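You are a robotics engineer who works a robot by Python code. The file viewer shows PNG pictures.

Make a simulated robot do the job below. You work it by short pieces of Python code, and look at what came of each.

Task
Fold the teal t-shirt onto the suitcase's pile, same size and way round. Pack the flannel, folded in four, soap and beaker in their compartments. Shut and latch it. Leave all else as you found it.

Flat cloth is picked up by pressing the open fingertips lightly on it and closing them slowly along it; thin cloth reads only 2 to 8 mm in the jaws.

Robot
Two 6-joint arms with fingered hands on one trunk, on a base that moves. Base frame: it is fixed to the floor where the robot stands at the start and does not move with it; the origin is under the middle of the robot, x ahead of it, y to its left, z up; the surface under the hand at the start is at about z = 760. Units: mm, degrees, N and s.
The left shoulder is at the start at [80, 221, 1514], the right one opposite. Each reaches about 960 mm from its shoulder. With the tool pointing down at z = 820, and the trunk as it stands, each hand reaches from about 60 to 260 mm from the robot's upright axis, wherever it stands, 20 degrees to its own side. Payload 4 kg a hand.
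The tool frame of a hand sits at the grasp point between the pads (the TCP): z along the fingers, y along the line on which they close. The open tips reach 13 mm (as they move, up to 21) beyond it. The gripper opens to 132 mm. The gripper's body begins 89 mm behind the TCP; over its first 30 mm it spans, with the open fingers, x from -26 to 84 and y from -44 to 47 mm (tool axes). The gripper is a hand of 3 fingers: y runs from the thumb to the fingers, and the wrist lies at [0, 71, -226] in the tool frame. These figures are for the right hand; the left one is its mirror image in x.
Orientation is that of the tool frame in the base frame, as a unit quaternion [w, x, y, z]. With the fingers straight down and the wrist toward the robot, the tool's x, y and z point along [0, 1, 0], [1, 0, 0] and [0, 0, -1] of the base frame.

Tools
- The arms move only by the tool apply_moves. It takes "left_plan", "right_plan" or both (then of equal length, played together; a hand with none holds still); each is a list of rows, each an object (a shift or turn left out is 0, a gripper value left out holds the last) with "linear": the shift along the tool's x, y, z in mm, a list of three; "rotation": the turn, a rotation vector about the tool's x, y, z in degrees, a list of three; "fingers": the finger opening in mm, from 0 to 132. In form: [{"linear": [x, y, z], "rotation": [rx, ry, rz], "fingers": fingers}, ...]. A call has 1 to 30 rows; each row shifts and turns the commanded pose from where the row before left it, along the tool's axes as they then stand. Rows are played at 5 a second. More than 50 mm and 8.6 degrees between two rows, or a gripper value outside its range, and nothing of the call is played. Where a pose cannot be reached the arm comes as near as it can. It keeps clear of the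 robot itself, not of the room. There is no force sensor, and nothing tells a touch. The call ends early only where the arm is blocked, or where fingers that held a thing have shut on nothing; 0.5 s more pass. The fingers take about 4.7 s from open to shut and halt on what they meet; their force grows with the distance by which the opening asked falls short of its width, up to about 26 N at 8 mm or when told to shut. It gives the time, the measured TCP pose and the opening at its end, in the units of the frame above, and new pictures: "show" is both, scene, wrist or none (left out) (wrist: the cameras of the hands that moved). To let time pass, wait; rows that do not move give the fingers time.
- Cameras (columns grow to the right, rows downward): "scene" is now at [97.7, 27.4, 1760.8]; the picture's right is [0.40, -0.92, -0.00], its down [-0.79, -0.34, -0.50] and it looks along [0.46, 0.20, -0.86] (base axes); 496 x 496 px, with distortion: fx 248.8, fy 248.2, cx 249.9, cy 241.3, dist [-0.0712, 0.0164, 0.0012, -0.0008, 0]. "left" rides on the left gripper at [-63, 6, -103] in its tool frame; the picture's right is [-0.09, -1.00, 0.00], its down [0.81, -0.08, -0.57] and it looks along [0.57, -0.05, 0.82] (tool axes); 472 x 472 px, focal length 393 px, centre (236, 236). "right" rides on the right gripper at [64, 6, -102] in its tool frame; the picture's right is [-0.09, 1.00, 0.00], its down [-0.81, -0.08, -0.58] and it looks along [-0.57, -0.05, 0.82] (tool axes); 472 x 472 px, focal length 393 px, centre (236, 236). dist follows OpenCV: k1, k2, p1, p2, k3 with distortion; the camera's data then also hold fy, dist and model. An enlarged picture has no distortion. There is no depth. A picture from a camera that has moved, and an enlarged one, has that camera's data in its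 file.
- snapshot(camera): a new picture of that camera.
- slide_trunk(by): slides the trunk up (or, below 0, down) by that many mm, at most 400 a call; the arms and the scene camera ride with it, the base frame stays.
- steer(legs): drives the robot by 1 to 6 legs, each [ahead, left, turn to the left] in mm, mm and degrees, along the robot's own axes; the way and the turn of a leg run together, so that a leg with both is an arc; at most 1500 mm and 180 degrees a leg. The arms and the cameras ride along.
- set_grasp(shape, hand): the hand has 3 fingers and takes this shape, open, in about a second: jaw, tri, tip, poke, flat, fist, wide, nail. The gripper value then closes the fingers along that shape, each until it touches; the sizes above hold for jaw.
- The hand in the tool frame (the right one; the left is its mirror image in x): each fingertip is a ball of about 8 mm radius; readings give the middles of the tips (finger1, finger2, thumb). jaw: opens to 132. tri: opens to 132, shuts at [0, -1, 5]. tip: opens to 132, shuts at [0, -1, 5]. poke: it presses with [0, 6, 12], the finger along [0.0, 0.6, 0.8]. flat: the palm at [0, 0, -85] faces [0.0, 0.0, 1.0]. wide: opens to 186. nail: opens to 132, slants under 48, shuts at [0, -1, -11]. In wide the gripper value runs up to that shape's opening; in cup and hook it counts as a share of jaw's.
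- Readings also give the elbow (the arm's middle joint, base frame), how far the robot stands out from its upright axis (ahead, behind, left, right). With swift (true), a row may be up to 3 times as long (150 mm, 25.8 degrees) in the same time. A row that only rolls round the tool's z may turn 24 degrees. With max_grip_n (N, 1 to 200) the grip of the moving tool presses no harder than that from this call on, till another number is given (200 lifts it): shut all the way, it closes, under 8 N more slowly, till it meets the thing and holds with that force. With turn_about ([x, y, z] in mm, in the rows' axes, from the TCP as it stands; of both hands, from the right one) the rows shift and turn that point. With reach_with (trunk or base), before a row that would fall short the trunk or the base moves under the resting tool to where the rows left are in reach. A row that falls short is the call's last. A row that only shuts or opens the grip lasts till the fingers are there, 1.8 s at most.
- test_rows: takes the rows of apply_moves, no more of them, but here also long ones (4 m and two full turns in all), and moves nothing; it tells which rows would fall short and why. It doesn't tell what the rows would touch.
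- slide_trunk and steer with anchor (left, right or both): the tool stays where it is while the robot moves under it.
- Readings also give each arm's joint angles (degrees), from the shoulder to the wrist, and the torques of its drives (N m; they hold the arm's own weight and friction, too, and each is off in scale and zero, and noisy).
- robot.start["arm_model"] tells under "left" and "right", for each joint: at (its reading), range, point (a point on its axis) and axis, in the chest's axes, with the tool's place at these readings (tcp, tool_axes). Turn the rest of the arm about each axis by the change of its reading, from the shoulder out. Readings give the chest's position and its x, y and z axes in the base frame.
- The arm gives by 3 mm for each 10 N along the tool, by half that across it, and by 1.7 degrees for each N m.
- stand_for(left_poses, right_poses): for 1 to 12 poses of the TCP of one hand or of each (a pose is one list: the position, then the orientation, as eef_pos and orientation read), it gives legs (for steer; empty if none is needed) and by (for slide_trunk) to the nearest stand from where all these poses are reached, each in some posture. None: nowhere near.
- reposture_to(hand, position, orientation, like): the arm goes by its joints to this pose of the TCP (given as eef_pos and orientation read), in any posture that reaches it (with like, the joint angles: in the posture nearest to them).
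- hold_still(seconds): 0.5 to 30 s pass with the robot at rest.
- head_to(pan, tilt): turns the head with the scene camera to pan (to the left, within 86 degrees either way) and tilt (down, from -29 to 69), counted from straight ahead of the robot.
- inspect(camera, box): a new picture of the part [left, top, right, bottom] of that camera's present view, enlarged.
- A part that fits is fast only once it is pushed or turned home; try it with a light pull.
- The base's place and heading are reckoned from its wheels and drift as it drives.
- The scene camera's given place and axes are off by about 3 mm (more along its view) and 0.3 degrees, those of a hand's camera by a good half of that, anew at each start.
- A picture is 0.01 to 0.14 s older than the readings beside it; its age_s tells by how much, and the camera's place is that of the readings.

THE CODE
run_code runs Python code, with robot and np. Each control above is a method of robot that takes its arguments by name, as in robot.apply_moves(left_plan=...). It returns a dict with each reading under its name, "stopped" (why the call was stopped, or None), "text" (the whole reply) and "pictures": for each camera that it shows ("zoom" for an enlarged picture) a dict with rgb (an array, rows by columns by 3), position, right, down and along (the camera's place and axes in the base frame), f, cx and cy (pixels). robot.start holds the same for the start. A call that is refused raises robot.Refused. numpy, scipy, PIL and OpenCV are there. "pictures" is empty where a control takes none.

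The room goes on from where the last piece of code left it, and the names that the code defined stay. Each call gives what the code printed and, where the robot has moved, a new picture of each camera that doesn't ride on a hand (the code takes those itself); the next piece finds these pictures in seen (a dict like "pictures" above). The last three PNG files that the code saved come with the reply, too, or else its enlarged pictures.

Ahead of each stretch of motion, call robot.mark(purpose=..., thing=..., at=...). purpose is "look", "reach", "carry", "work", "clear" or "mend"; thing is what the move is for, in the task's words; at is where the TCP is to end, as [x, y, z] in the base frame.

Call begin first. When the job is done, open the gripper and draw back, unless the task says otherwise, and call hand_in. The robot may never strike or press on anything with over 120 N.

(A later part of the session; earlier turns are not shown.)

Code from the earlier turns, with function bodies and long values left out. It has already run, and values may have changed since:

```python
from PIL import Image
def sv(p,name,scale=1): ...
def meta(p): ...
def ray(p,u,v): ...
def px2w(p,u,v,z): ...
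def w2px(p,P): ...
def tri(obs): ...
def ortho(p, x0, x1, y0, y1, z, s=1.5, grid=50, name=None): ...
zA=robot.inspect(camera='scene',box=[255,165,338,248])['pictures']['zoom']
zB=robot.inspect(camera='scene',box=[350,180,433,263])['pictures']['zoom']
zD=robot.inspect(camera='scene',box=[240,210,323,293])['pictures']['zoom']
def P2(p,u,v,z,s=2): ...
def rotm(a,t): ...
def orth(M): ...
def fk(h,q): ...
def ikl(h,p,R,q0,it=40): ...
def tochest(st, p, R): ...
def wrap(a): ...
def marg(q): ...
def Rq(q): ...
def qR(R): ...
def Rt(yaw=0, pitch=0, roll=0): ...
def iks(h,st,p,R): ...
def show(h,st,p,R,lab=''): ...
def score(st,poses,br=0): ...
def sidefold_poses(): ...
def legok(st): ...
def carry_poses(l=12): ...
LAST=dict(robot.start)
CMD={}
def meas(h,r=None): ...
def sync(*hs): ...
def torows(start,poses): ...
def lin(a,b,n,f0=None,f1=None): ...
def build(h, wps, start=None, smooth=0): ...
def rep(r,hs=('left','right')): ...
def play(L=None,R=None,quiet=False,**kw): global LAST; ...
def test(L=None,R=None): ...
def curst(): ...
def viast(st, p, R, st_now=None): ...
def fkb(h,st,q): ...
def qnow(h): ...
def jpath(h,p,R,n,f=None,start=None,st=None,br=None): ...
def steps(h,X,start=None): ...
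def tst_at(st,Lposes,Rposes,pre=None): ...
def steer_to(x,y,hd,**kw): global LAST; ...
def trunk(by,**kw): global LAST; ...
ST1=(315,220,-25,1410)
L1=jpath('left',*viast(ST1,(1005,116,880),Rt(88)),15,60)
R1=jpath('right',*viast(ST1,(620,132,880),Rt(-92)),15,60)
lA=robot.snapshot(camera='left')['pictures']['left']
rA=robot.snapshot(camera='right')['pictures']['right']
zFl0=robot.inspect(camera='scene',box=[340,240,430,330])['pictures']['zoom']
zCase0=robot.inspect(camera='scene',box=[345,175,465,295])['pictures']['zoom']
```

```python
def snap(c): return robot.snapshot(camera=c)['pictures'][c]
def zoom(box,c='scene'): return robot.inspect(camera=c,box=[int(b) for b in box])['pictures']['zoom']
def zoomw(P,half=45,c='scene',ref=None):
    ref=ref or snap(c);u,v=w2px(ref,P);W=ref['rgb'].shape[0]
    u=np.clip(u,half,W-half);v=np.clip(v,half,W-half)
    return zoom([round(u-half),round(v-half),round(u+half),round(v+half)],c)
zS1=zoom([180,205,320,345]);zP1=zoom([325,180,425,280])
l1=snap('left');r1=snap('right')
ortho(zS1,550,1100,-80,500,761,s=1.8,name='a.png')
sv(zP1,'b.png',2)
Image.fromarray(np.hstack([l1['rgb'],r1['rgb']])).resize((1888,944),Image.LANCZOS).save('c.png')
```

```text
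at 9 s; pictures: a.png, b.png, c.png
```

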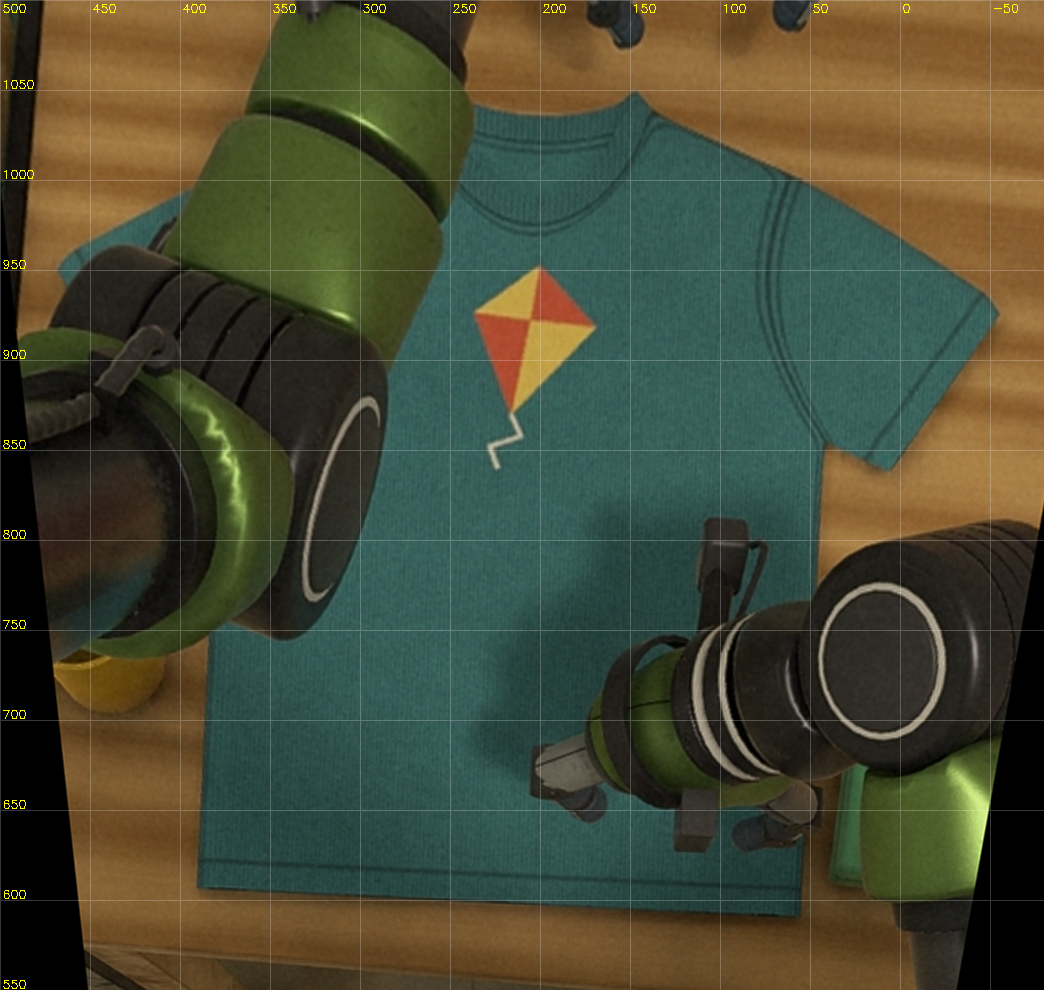

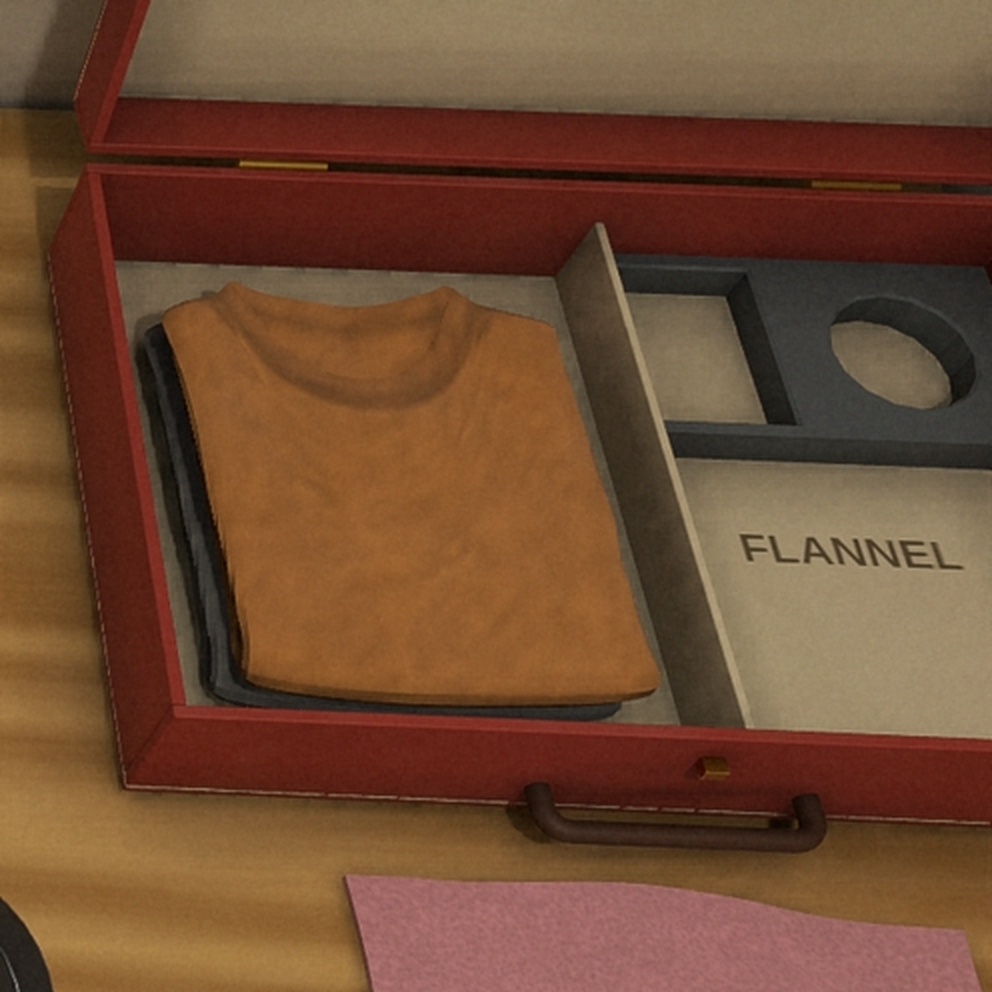

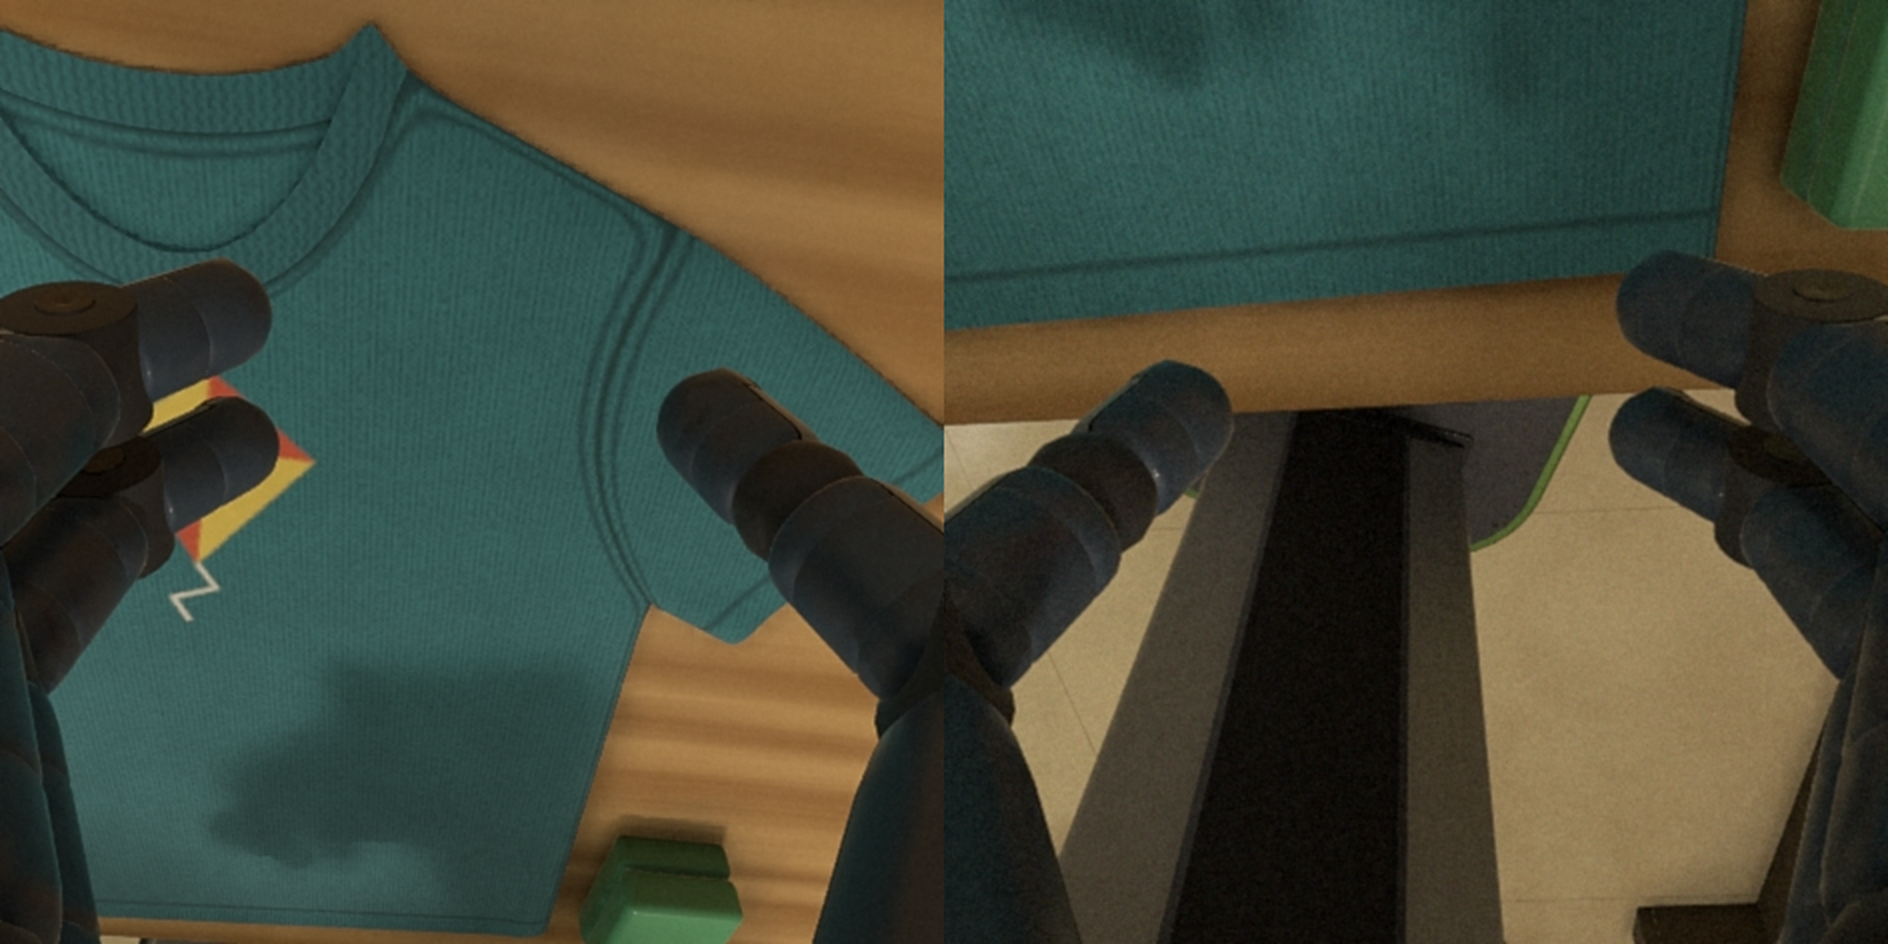

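```python
a=zoom([60,0,220,160],'left');b=zoom([300,270,400,370],'left');c=zoom([262,295,302,335])
sv(a,'a.png',2);sv(b,'b.png',2);sv(c,'c.png',2)
def T2(*obs): 
    X,e=tri([(p,(u+.5)/2-.5,(v+.5)/2-.5) for p,u,v in obs]);return np.round(X,1),np.round(np.abs(e).max(),1)
for lab,A,B in [('pile NR',(558,755),(657,690)),('pile NL',(128,597),(247,680)),('pile FL',(218,268),(163,312)),('pile FR',(632,412),(553,325)),('neckL',(305,268),(233,283)),('neckR',(543,346),(448,287)),('rimBL',(203,102),(87,167)),('div top',(738,340),(600,223)),('floor BL',(177,213),(116,261)),('hinge1',(362,150),(240,163))]:
    print(lab,T2((zB,*A),(zP1,*B)))
print('neckR',tri([(l1,373/2,24/2),(zA,526/2,272/2)]),'armpit',tri([(l1,652/2,604/2),(zA,632/2,675/2)]),'kite',tri([(l1,315/2,462/2),(zA,388/2,465/2)]))
print(P2(l1,373,24,761),P2(l1,652,604,761),P2(l1,315,462,761),P2(l1,547,936,761),P2(r1,0,328,761),P2(r1,670,274,761),P2(r1,802,0,761))
```

```text
pile NR (array([ 858.5, -369.4,  808.2]), np.float64(2.0))
pile NL (array([ 869.7, -199.7,  805.6]), np.float64(0.6))
pile FL (array([1057. , -203.4,  811.5]), np.float64(0.9))
pile FR (array([1040.1, -376.7,  817.1]), np.float64(0.1))
neckL (array([1071.3, -238.6,  812.7]), np.float64(1.1))
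neckR (array([1069.6, -340.6,  809.3]), np.float64(0.3))
rimBL (array([1119.8, -173.2,  841.2]), np.float64(0.1))
div top (array([1093.6, -412.7,  822.3]), np.float64(0.4))
floor BL (array([1076.8, -181.4,  820.3]), np.float64(4.1))
hinge1 (array([1116.7, -242.1,  843.9]), np.float64(0.7))
neckR (array([1046.4,  147.8,  761.6]), [array([-0.9, -0. ]), array([0.4, 0.3])]) armpit (array([850.9,  41. , 761.1]), [array([ 0.9, -0. ]), array([-0.9,  0.1])]) kite (array([914.5, 169.6, 763.5]), [array([ 0.6, -0. ]), array([-0.4, -0.1])])
[1046.5  147.6  761. ] [851.   41.9 761. ] [912.9 170.7 761. ] [579.2  55.6 761. ] [604.5 287.8 761. ] [593.3  84.8 761. ] [658.7  53.2 761. ]
at 9 s; pictures: a.png, b.png, c.png
```

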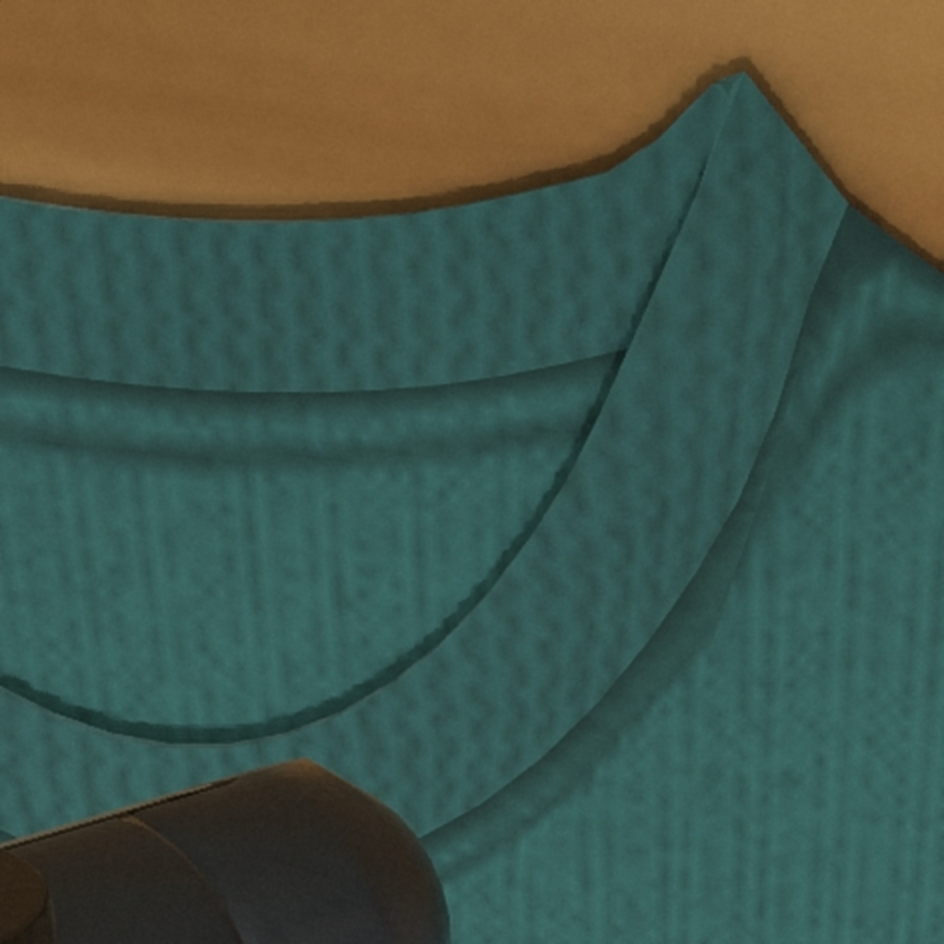

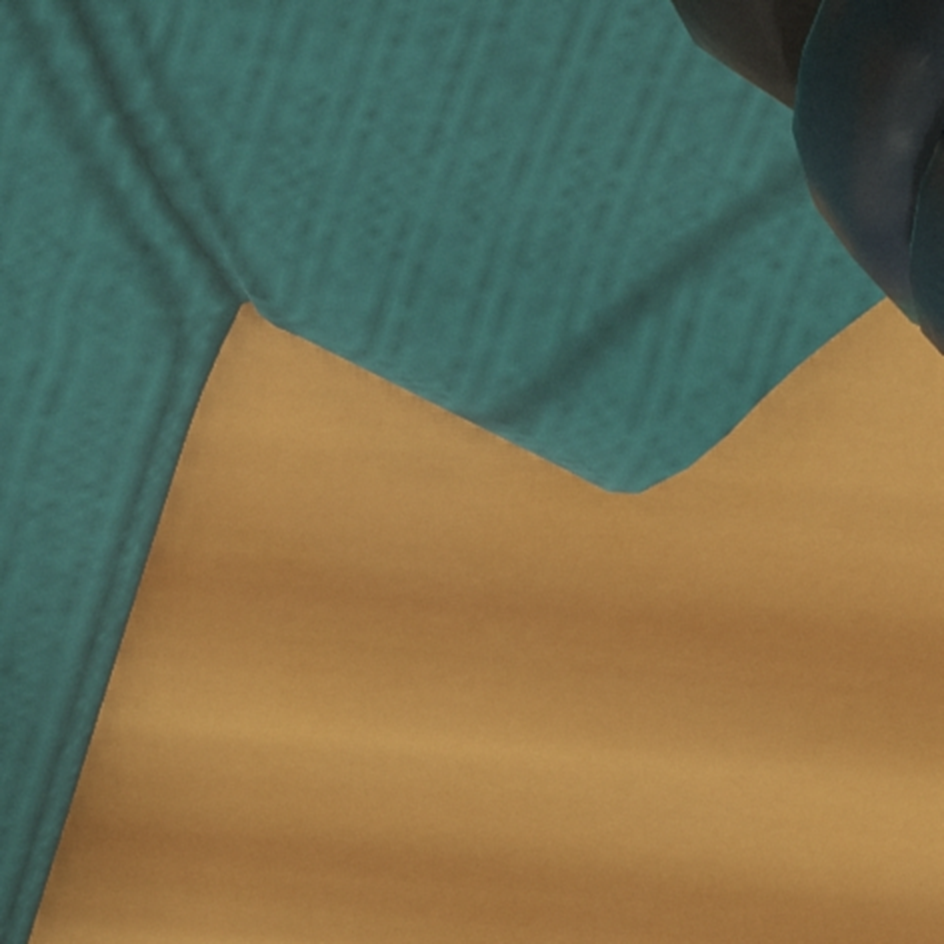

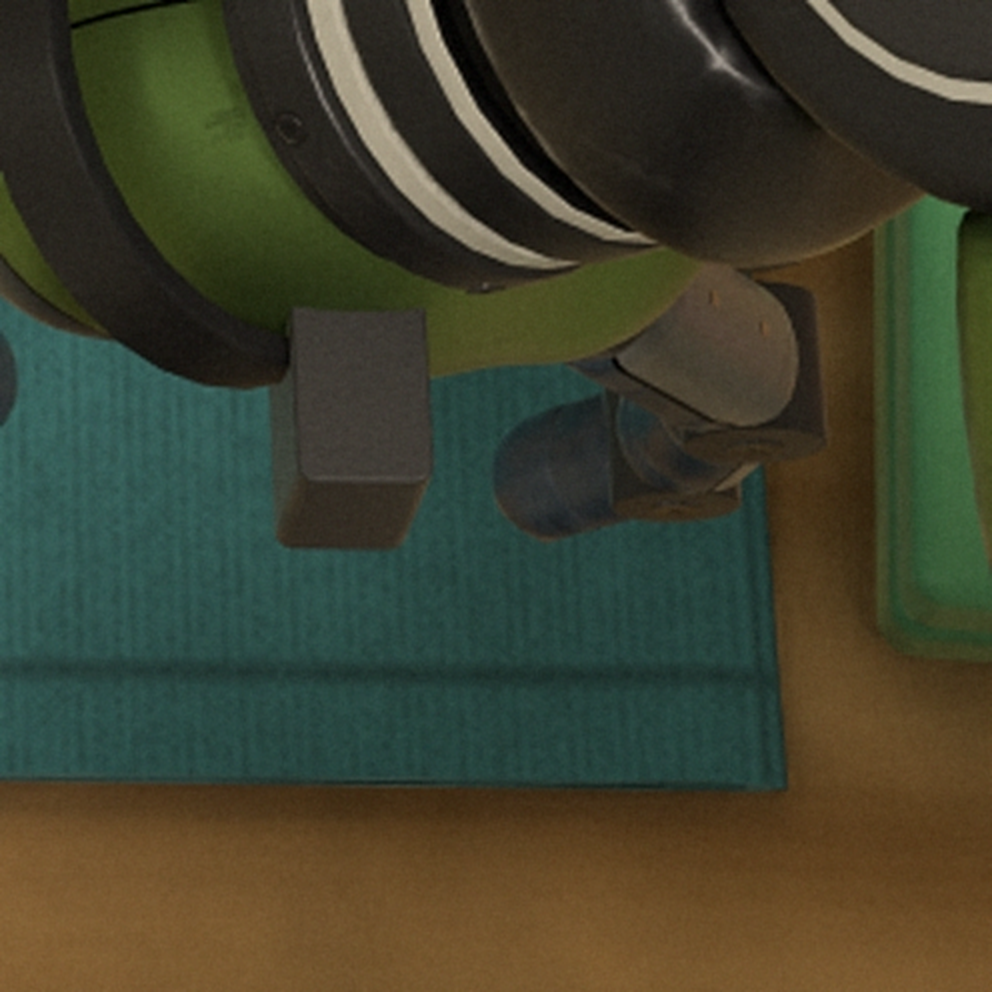

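```python
print('case FL bottom',T2((zCase0,20,506),(zP1,125,788)),'flannel FL',T2((zCase0,141,610),(zP1,346,877)),'flannel FR',T2((zCase0,571,805),(zP1,967,930)))
print('rim FL',T2((zCase0,55,447),(zP1,174,706)))
print(P2(zP1,125,788,760),[P2(zP1,174,706,z) for z in (825,830,835,840)])
print(P2(zCase0,20,506,760),[P2(zCase0,55,447,z) for z in (825,830,835,840)])
for z in (790,800,808):
    Pp=[P2(zP1,u,v,z) for u,v in [(657,690),(247,680),(163,312),(553,325),(233,283),(448,287),(450,702)]]
    print(z,Pp,'w',np.linalg.norm(Pp[0]-Pp[1]),np.linalg.norm(Pp[2]-Pp[3]),'len',np.linalg.norm((Pp[4]+Pp[5])/2-Pp[6]))
```

```text
case FL bottom (array([ 840.5, -154.4,  766.2]), np.float64(0.9)) flannel FL (array([ 795.1, -236.6,  768.2]), np.float64(0.5)) flannel FR (array([ 758.8, -478.7,  777.4]), np.float64(0.2))
rim FL (array([ 846. , -155.1,  827.4]), np.float64(1.1))
[ 842.7 -156.1  760. ] [array([ 848.2, -157.2,  825. ]), array([ 845.6, -155. ,  830. ]), array([ 843. , -152.8,  835. ]), array([ 840.5, -150.5,  840. ])]
[ 846.1 -156.3  760. ] [array([ 846.7, -154.7,  825. ]), array([ 842.7, -153.8,  830. ]), array([ 838.7, -152.8,  835. ]), array([ 834.7, -151.8,  840. ])]
790 [array([ 866.6, -380.3,  790. ]), array([ 877.5, -206.8,  790. ]), array([1074.2, -214.9,  790. ]), array([1060.2, -395.8,  790. ]), array([1090.1, -251.9,  790. ]), array([1084.1, -353. ,  790. ]), array([ 863.9, -290.5,  790. ])] w 173.77847728689747 181.3905242700822 len 223.5001463161007
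800 [array([ 861.4, -373.4,  800. ]), array([ 872.2, -202. ,  800. ]), array([1066.6, -210. ,  800. ]), array([1052.8, -388.7,  800. ]), array([1082.4, -246.5,  800. ]), array([1076.5, -346.5,  800. ]), array([ 858.8, -284.6,  800. ])] w 171.7814826042164 179.30605490361378 len 220.93176954850603
808 [array([ 857.3, -367.9,  808. ]), array([ 868. , -198.1,  808. ]), array([1060.6, -206. ,  808. ]), array([1046.9, -383.1,  808. ]), array([1076.2, -242.2,  808. ]), array([1070.4, -341.3,  808. ]), array([ 854.7, -280. ,  808. ])] w 170.1838868580717 177.63847941043915 len 218.87706813443026
at 9 s; pictures: none, as the robot has not moved
```

```python
SO=np.array([599.,223.]);SA=-2.6
def S(u,v,z):
    a=np.radians(SA);return np.array([SO[0]+u*np.cos(a)-v*np.sin(a),SO[1]+u*np.sin(a)+v*np.cos(a),z])
YL,YR=90+SA,-90+SA
UF,UN=397,25
robot.mark(purpose='reach',thing='teal t-shirt',at=list(S(UF,-90,773)))
L=build('left',[(4,S(UF,-90,800),Rt(YL),None),(2,S(UF,-90,781),None,None)])
R=build('right',[(4,S(UN,-90,800),Rt(YR),None),(2,S(UN,-90,781),None,None)])
r=play(L,R)
l2=snap('left');r2=snap('right')
print(tri([(l1,373/2,24/2),(l1,373/2,24/2)]) if False else '')
def both(name='c.png'):
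    a=snap('left');b=snap('right')
    Image.fromarray(np.hstack([a['rgb'],b['rgb']])).resize((1888,944),Image.LANCZOS).save(name);return a,b
r=play(build('left',[(2,S(UF,-90,772.5),None,None)]),build('right',[(2,S(UN,-90,772.5),None,None)]))
l3,r3=both()
```

```text
t 10.9 stopped None base [319.9, 230.7, -25.3] chest [324.4, 230.5, 1413.5]
  left [991.2 115.1 780. ] err [-0.3  0.  -1. ] [0.  0.  0.1] w 60.0 tips [[-12.9, 38.0, 5.6], [11.8, 37.1, 5.1], [0.0, -38.9, 4.4]] q [2.7, 29.2, 0.0, 50.7, 40.1, -69.2, 98.9] tq [0.59, 15.58, -0.7, 7.16, 0.61, 0.04, -0.14]
  right [619.4 132.4 781. ] err [-0.5  0.4  0. ] [ 0.  0. -0.] w 60.0 tips [[11.3, 38.3, 4.8], [-12.7, 38.0, 4.9], [-0.3, -38.6, 4.3]] q [-37.0, -9.1, 0.0, 100.4, 38.9, -81.8, 101.8] tq [-0.26, 5.24, -0.03, 9.81, 0.98, 0.27, 0.11]

t 11.8 stopped None base [319.8, 230.7, -25.3] chest [322.0, 231.0, 1413.9]
  left [991.1 114.9 775.6] err [-0.4 -0.2  3.1] [ 0.3 -0.2  0.1] w 60.2 tips [[-12.9, 38.0, 5.6], [11.8, 37.1, 5.1], [0.0, -38.9, 4.4]] q [2.6, 30.0, 0.0, 48.4, 40.2, -68.0, 98.1] tq [0.25, 12.48, -0.78, 4.86, 0.27, 0.26, -0.18]
  right [619.2 132.3 775.2] err [-0.7  0.3  2.7] [-0.1 -0.2 -0.1] w 60.2 tips [[11.3, 38.3, 4.8], [-12.7, 38.0, 4.9], [-0.3, -38.6, 4.3]] q [-36.9, -8.8, 0.0, 99.1, 38.9, -81.0, 101.1] tq [-0.7, 3.75, 0.19, 5.87, 0.28, 0.13, 0.1]
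at 12 s; pictures: scene, c.png
```

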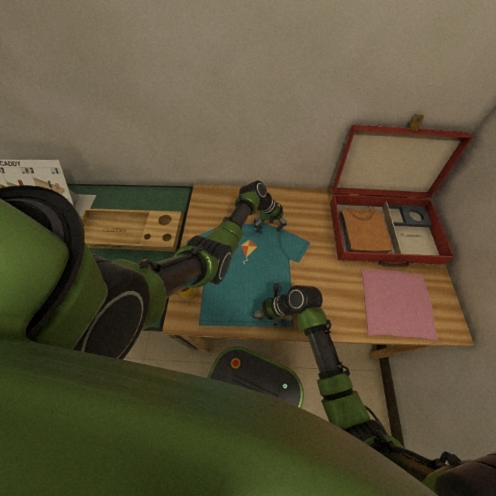

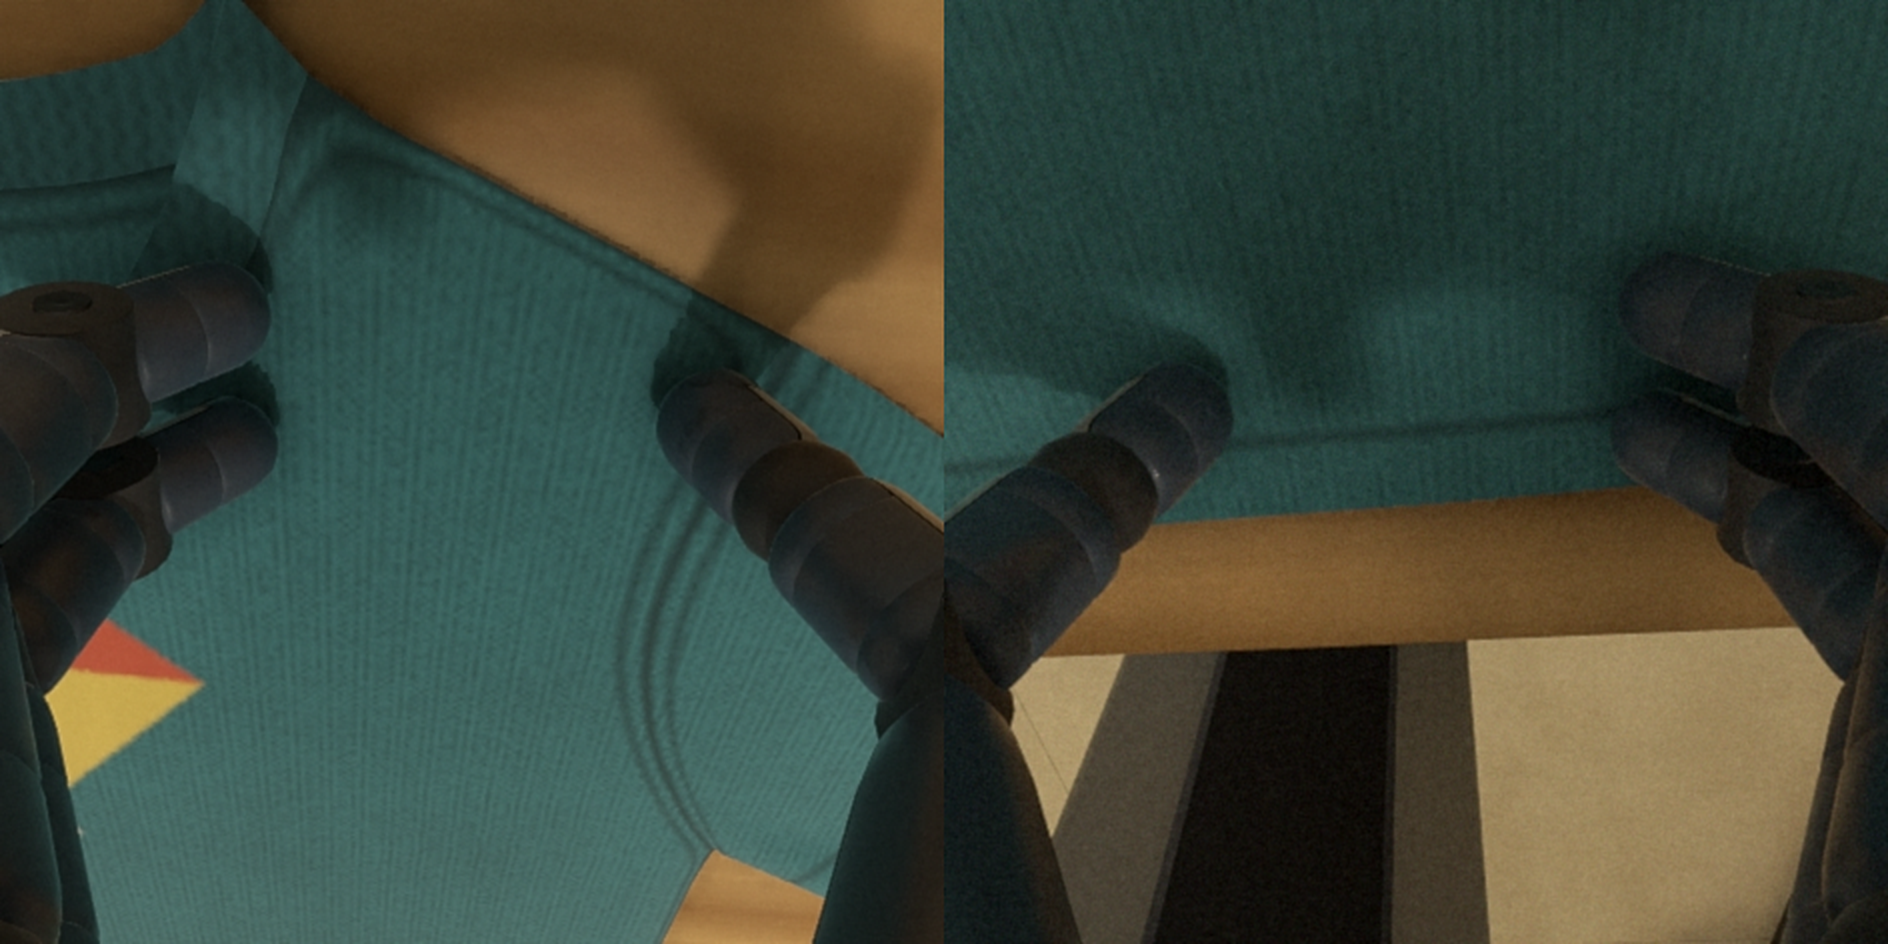

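```python
robot.mark(purpose='work',thing='teal t-shirt',at=list(S(UF,-61,773)))
L=build('left',[(12,S(UF,-61,773),None,0),(2,None,None,0)])
R=build('right',[(12,S(UN,-61,773),None,0),(2,None,None,0)])
r=play(L,R)
l3,r3=both()
zz=zoom([180,205,320,345]);sv(zz,'a.png',2)
```

```text
t 14.8 stopped None base [319.9, 230.7, -25.3] chest [323.5, 230.4, 1413.5]
  left [992.2 143.4 773.3] err [-0.6 -0.7  0.3] [-0.1 -0.1  0.1] w 14.1 tips [[-12.6, 9.0, 3.6], [11.7, 8.0, 3.2], [0.0, -9.3, -0.1]] q [5.5, 27.6, 0.0, 52.1, 40.5, -70.8, 96.4] tq [1.91, 14.03, -0.76, 5.82, 0.07, 0.11, -0.18]
  right [620.9 160.3 773.5] err [-0.3 -0.6  0.5] [-0.1 -0.1 -0.1] w 9.3 tips [[12.1, 8.2, 2.9], [-11.7, 7.2, 3.3], [-0.6, -4.1, -1.3]] q [-41.7, -7.6, 0.0, 97.8, 38.3, -77.9, 104.8] tq [-1.42, 4.7, -0.18, 8.35, 1.01, 0.23, 0.16]
at 16 s; pictures: scene, c.png, a.png
```

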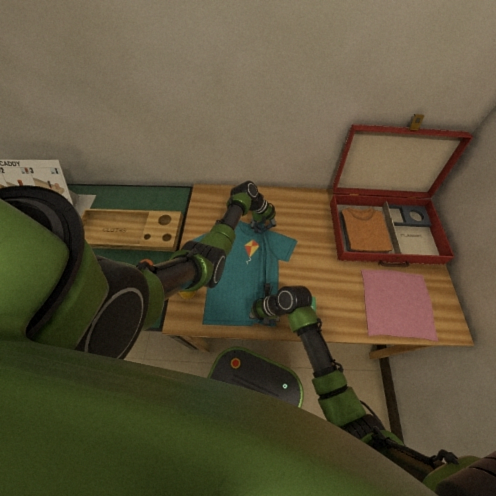

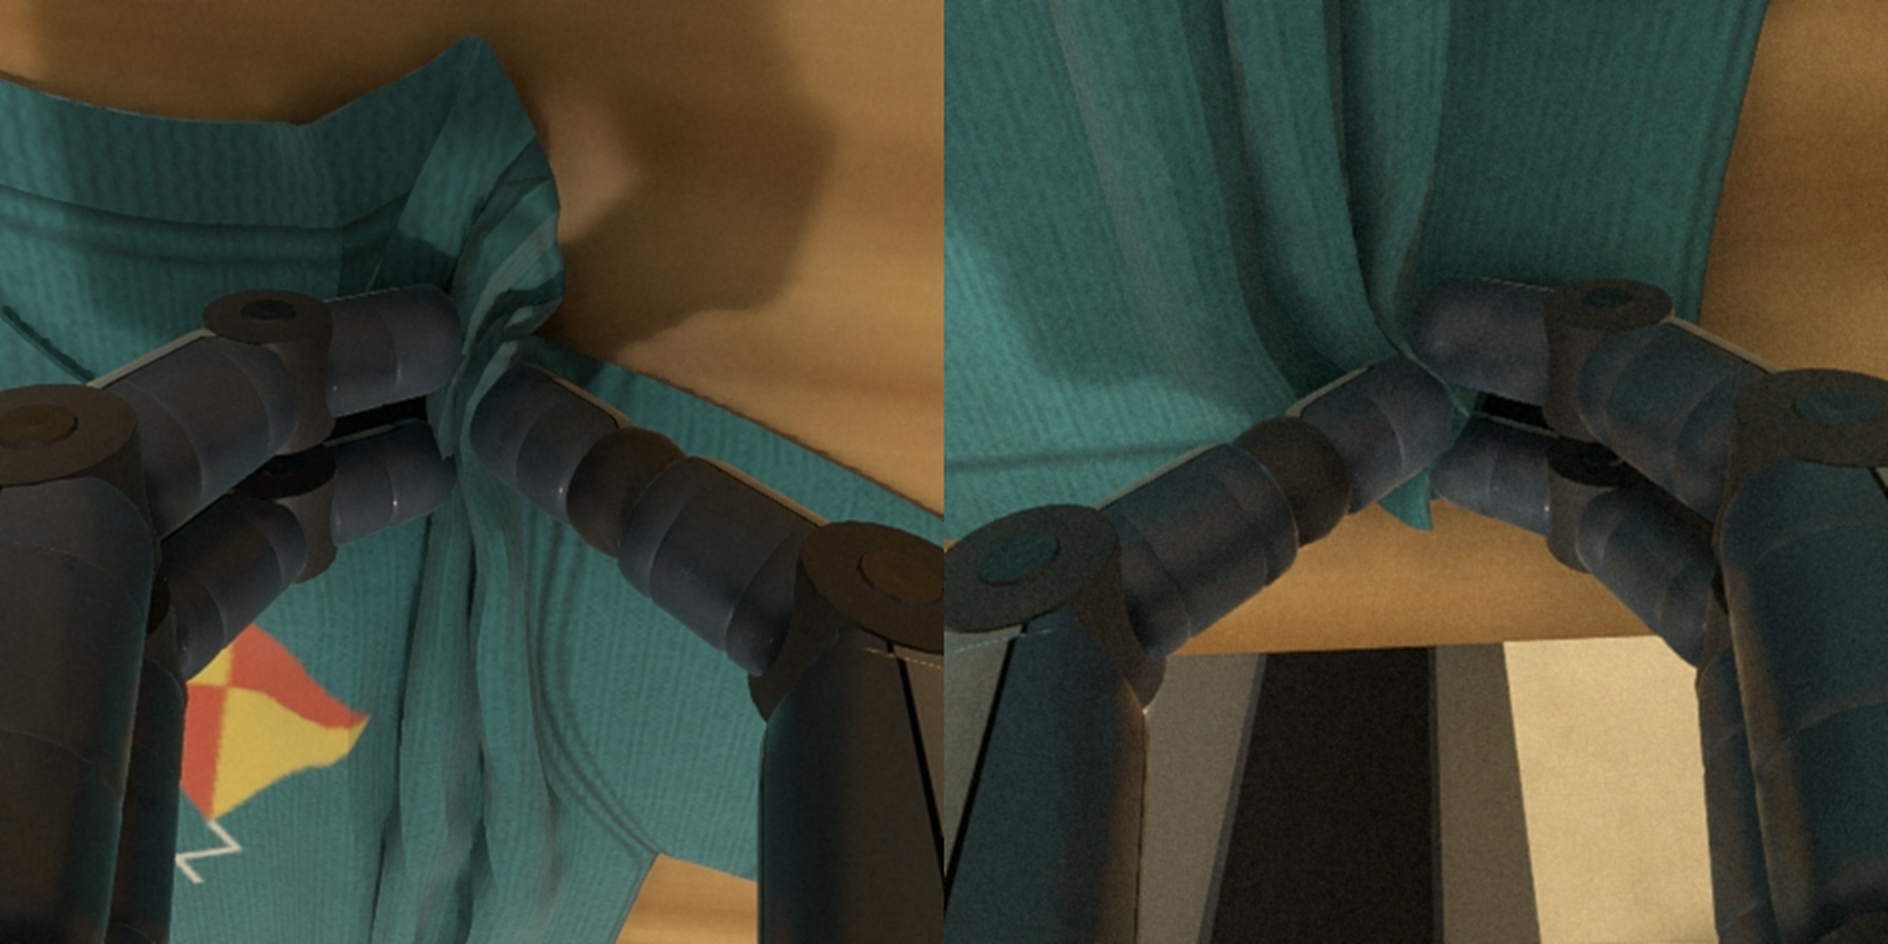

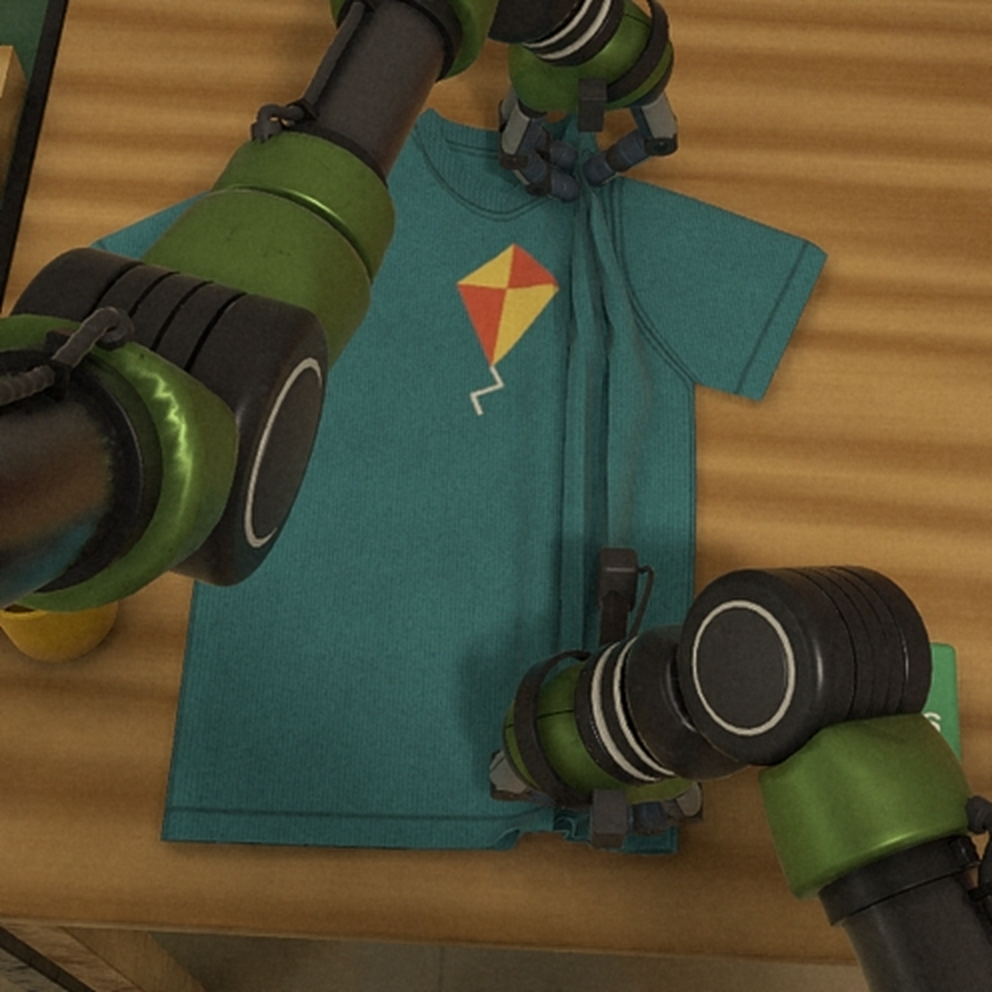

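```python
robot.mark(purpose='work',thing='teal t-shirt',at=list(S(UF,75,920)))
L=build('left',[(2,S(UF+1,-52,795),None,None),(8,S(UF+1,75,920),Rt(YL,0,5),None)],smooth=1)
R=build('right',[(2,S(UN-1,-52,795),None,None),(8,S(UN-1,75,920),Rt(YR,0,22),None)],smooth=1)
t=test(L,R)
if 'every row' in t['text']:
    r=play(L,R)
    l3,r3=both()
    zz=zoom([170,190,320,340]);sv(zz,'a.png',2)
```

```text
every row is in reach
left fingertips at the last pose, as now bent (base frame): [[1013.0, 288.0, 917.0], [989.0, 288.0, 917.0], [1000.0, 270.0, 918.0]]
right fingertips at the last pose, as now bent (base frame): [[638.0, 290.0, 913.0], [614.0, 291.0, 913.0], [627.0, 300.0, 921.0]]
t 19.8 stopped None base [319.9, 230.7, -25.3] chest [324.4, 231.4, 1413.5]
  left [1000.7  279.3  918.9] err [ 0.7 -0.6 -1.1] [0.2 0.1 0.1] w 10.6 tips [[-11.8, 8.2, 4.1], [12.3, 8.7, 4.3], [0.0, -6.8, 0.3]] q [17.9, 22.9, 0.0, 84.9, 35.7, -102.0, 104.4] tq [0.6, 14.87, -0.62, 7.2, 0.44, 0.21, -0.22]
  right [625.7 296.9 918.7] err [-0.7  0.1 -1.3] [-0.1  0.3 -0.1] w 8.4 tips [[11.1, 7.3, 2.9], [-12.3, 7.0, 3.0], [-0.6, -4.1, -1.3]] q [-50.3, -3.2, 0.0, 110.5, 54.2, -76.1, 120.0] tq [-0.66, 7.94, -0.09, 10.81, 1.37, 0.36, 0.2]
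at 20 s; pictures: scene, c.png, a.png
```

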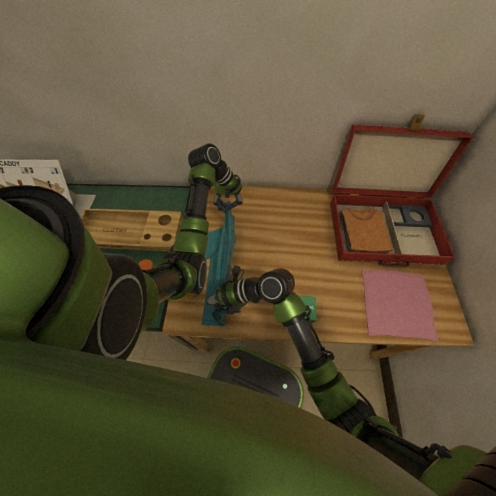

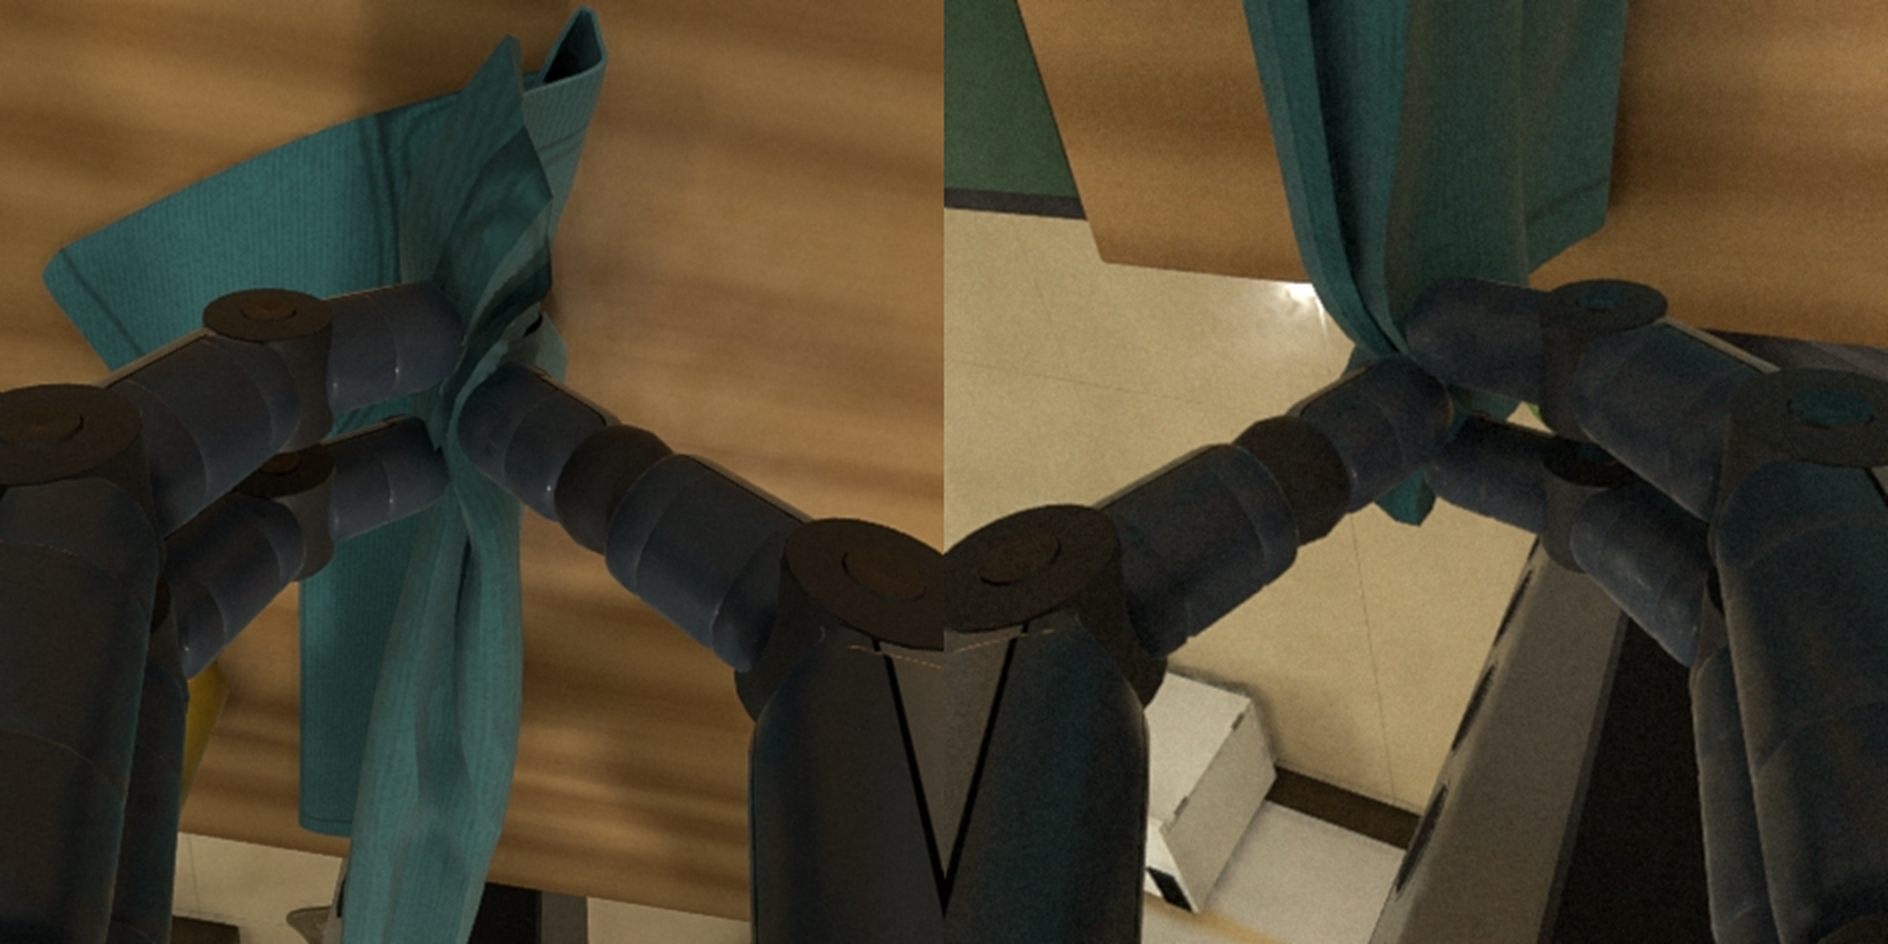

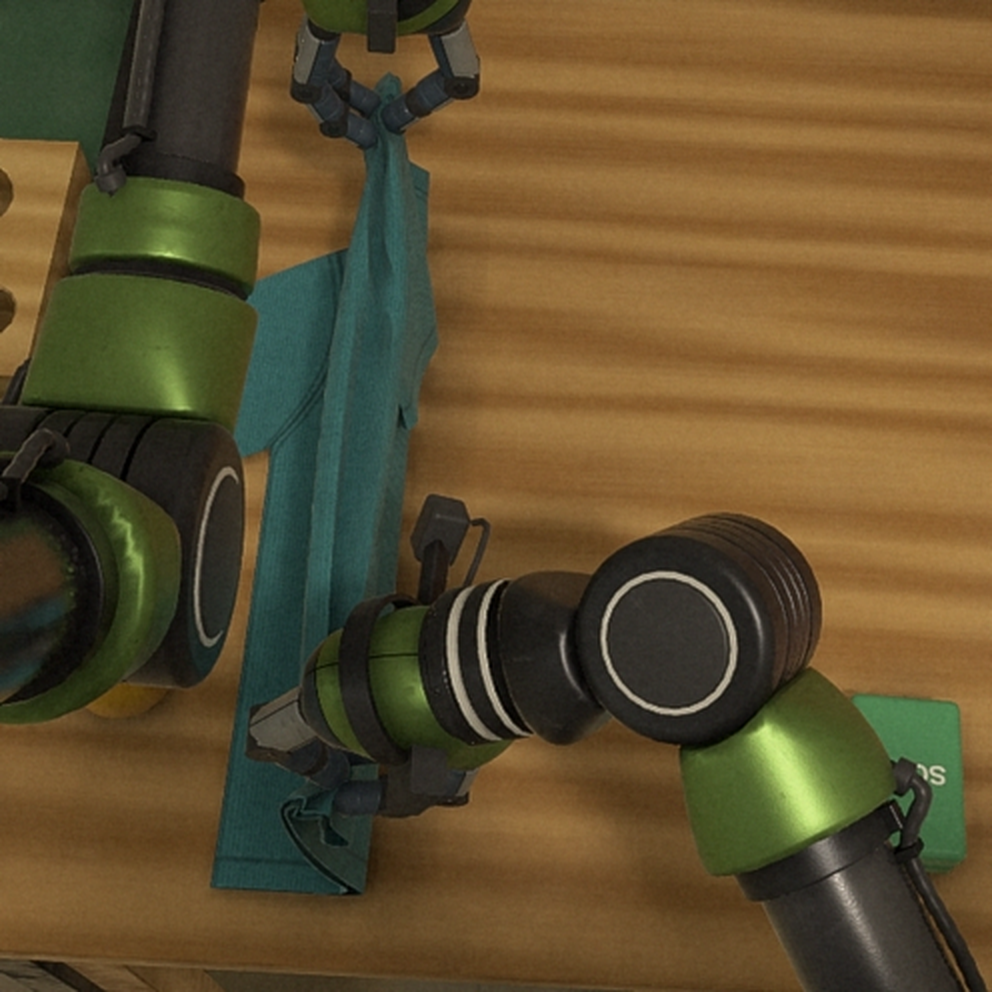

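```python
a=zoom([198,290,248,340]);sv(a,'a.png',2)
b=zoom([200,195,270,265]);sv(b,'b.png',2)
print('C-bottom hem',P2(zz,363,893,765),'hemL',P2(zz,212,887,761),'collar bottom',P2(l3,590,10,770),'cuffL',P2(l3,43,275,761))
print('sleeve pts',T2((zz,428,172),(l3,604,50)))
```

```text
C-bottom hem [602.3 298.3 765. ] hemL [609.  379.8 761. ] collar bottom [1045.5  262.2  770. ] cuffL [951.1 448.2 761. ]
sleeve pts (array([1040.9,  259.7,  812.4]), np.float64(0.1))
at 20 s; pictures: a.png, b.png
```

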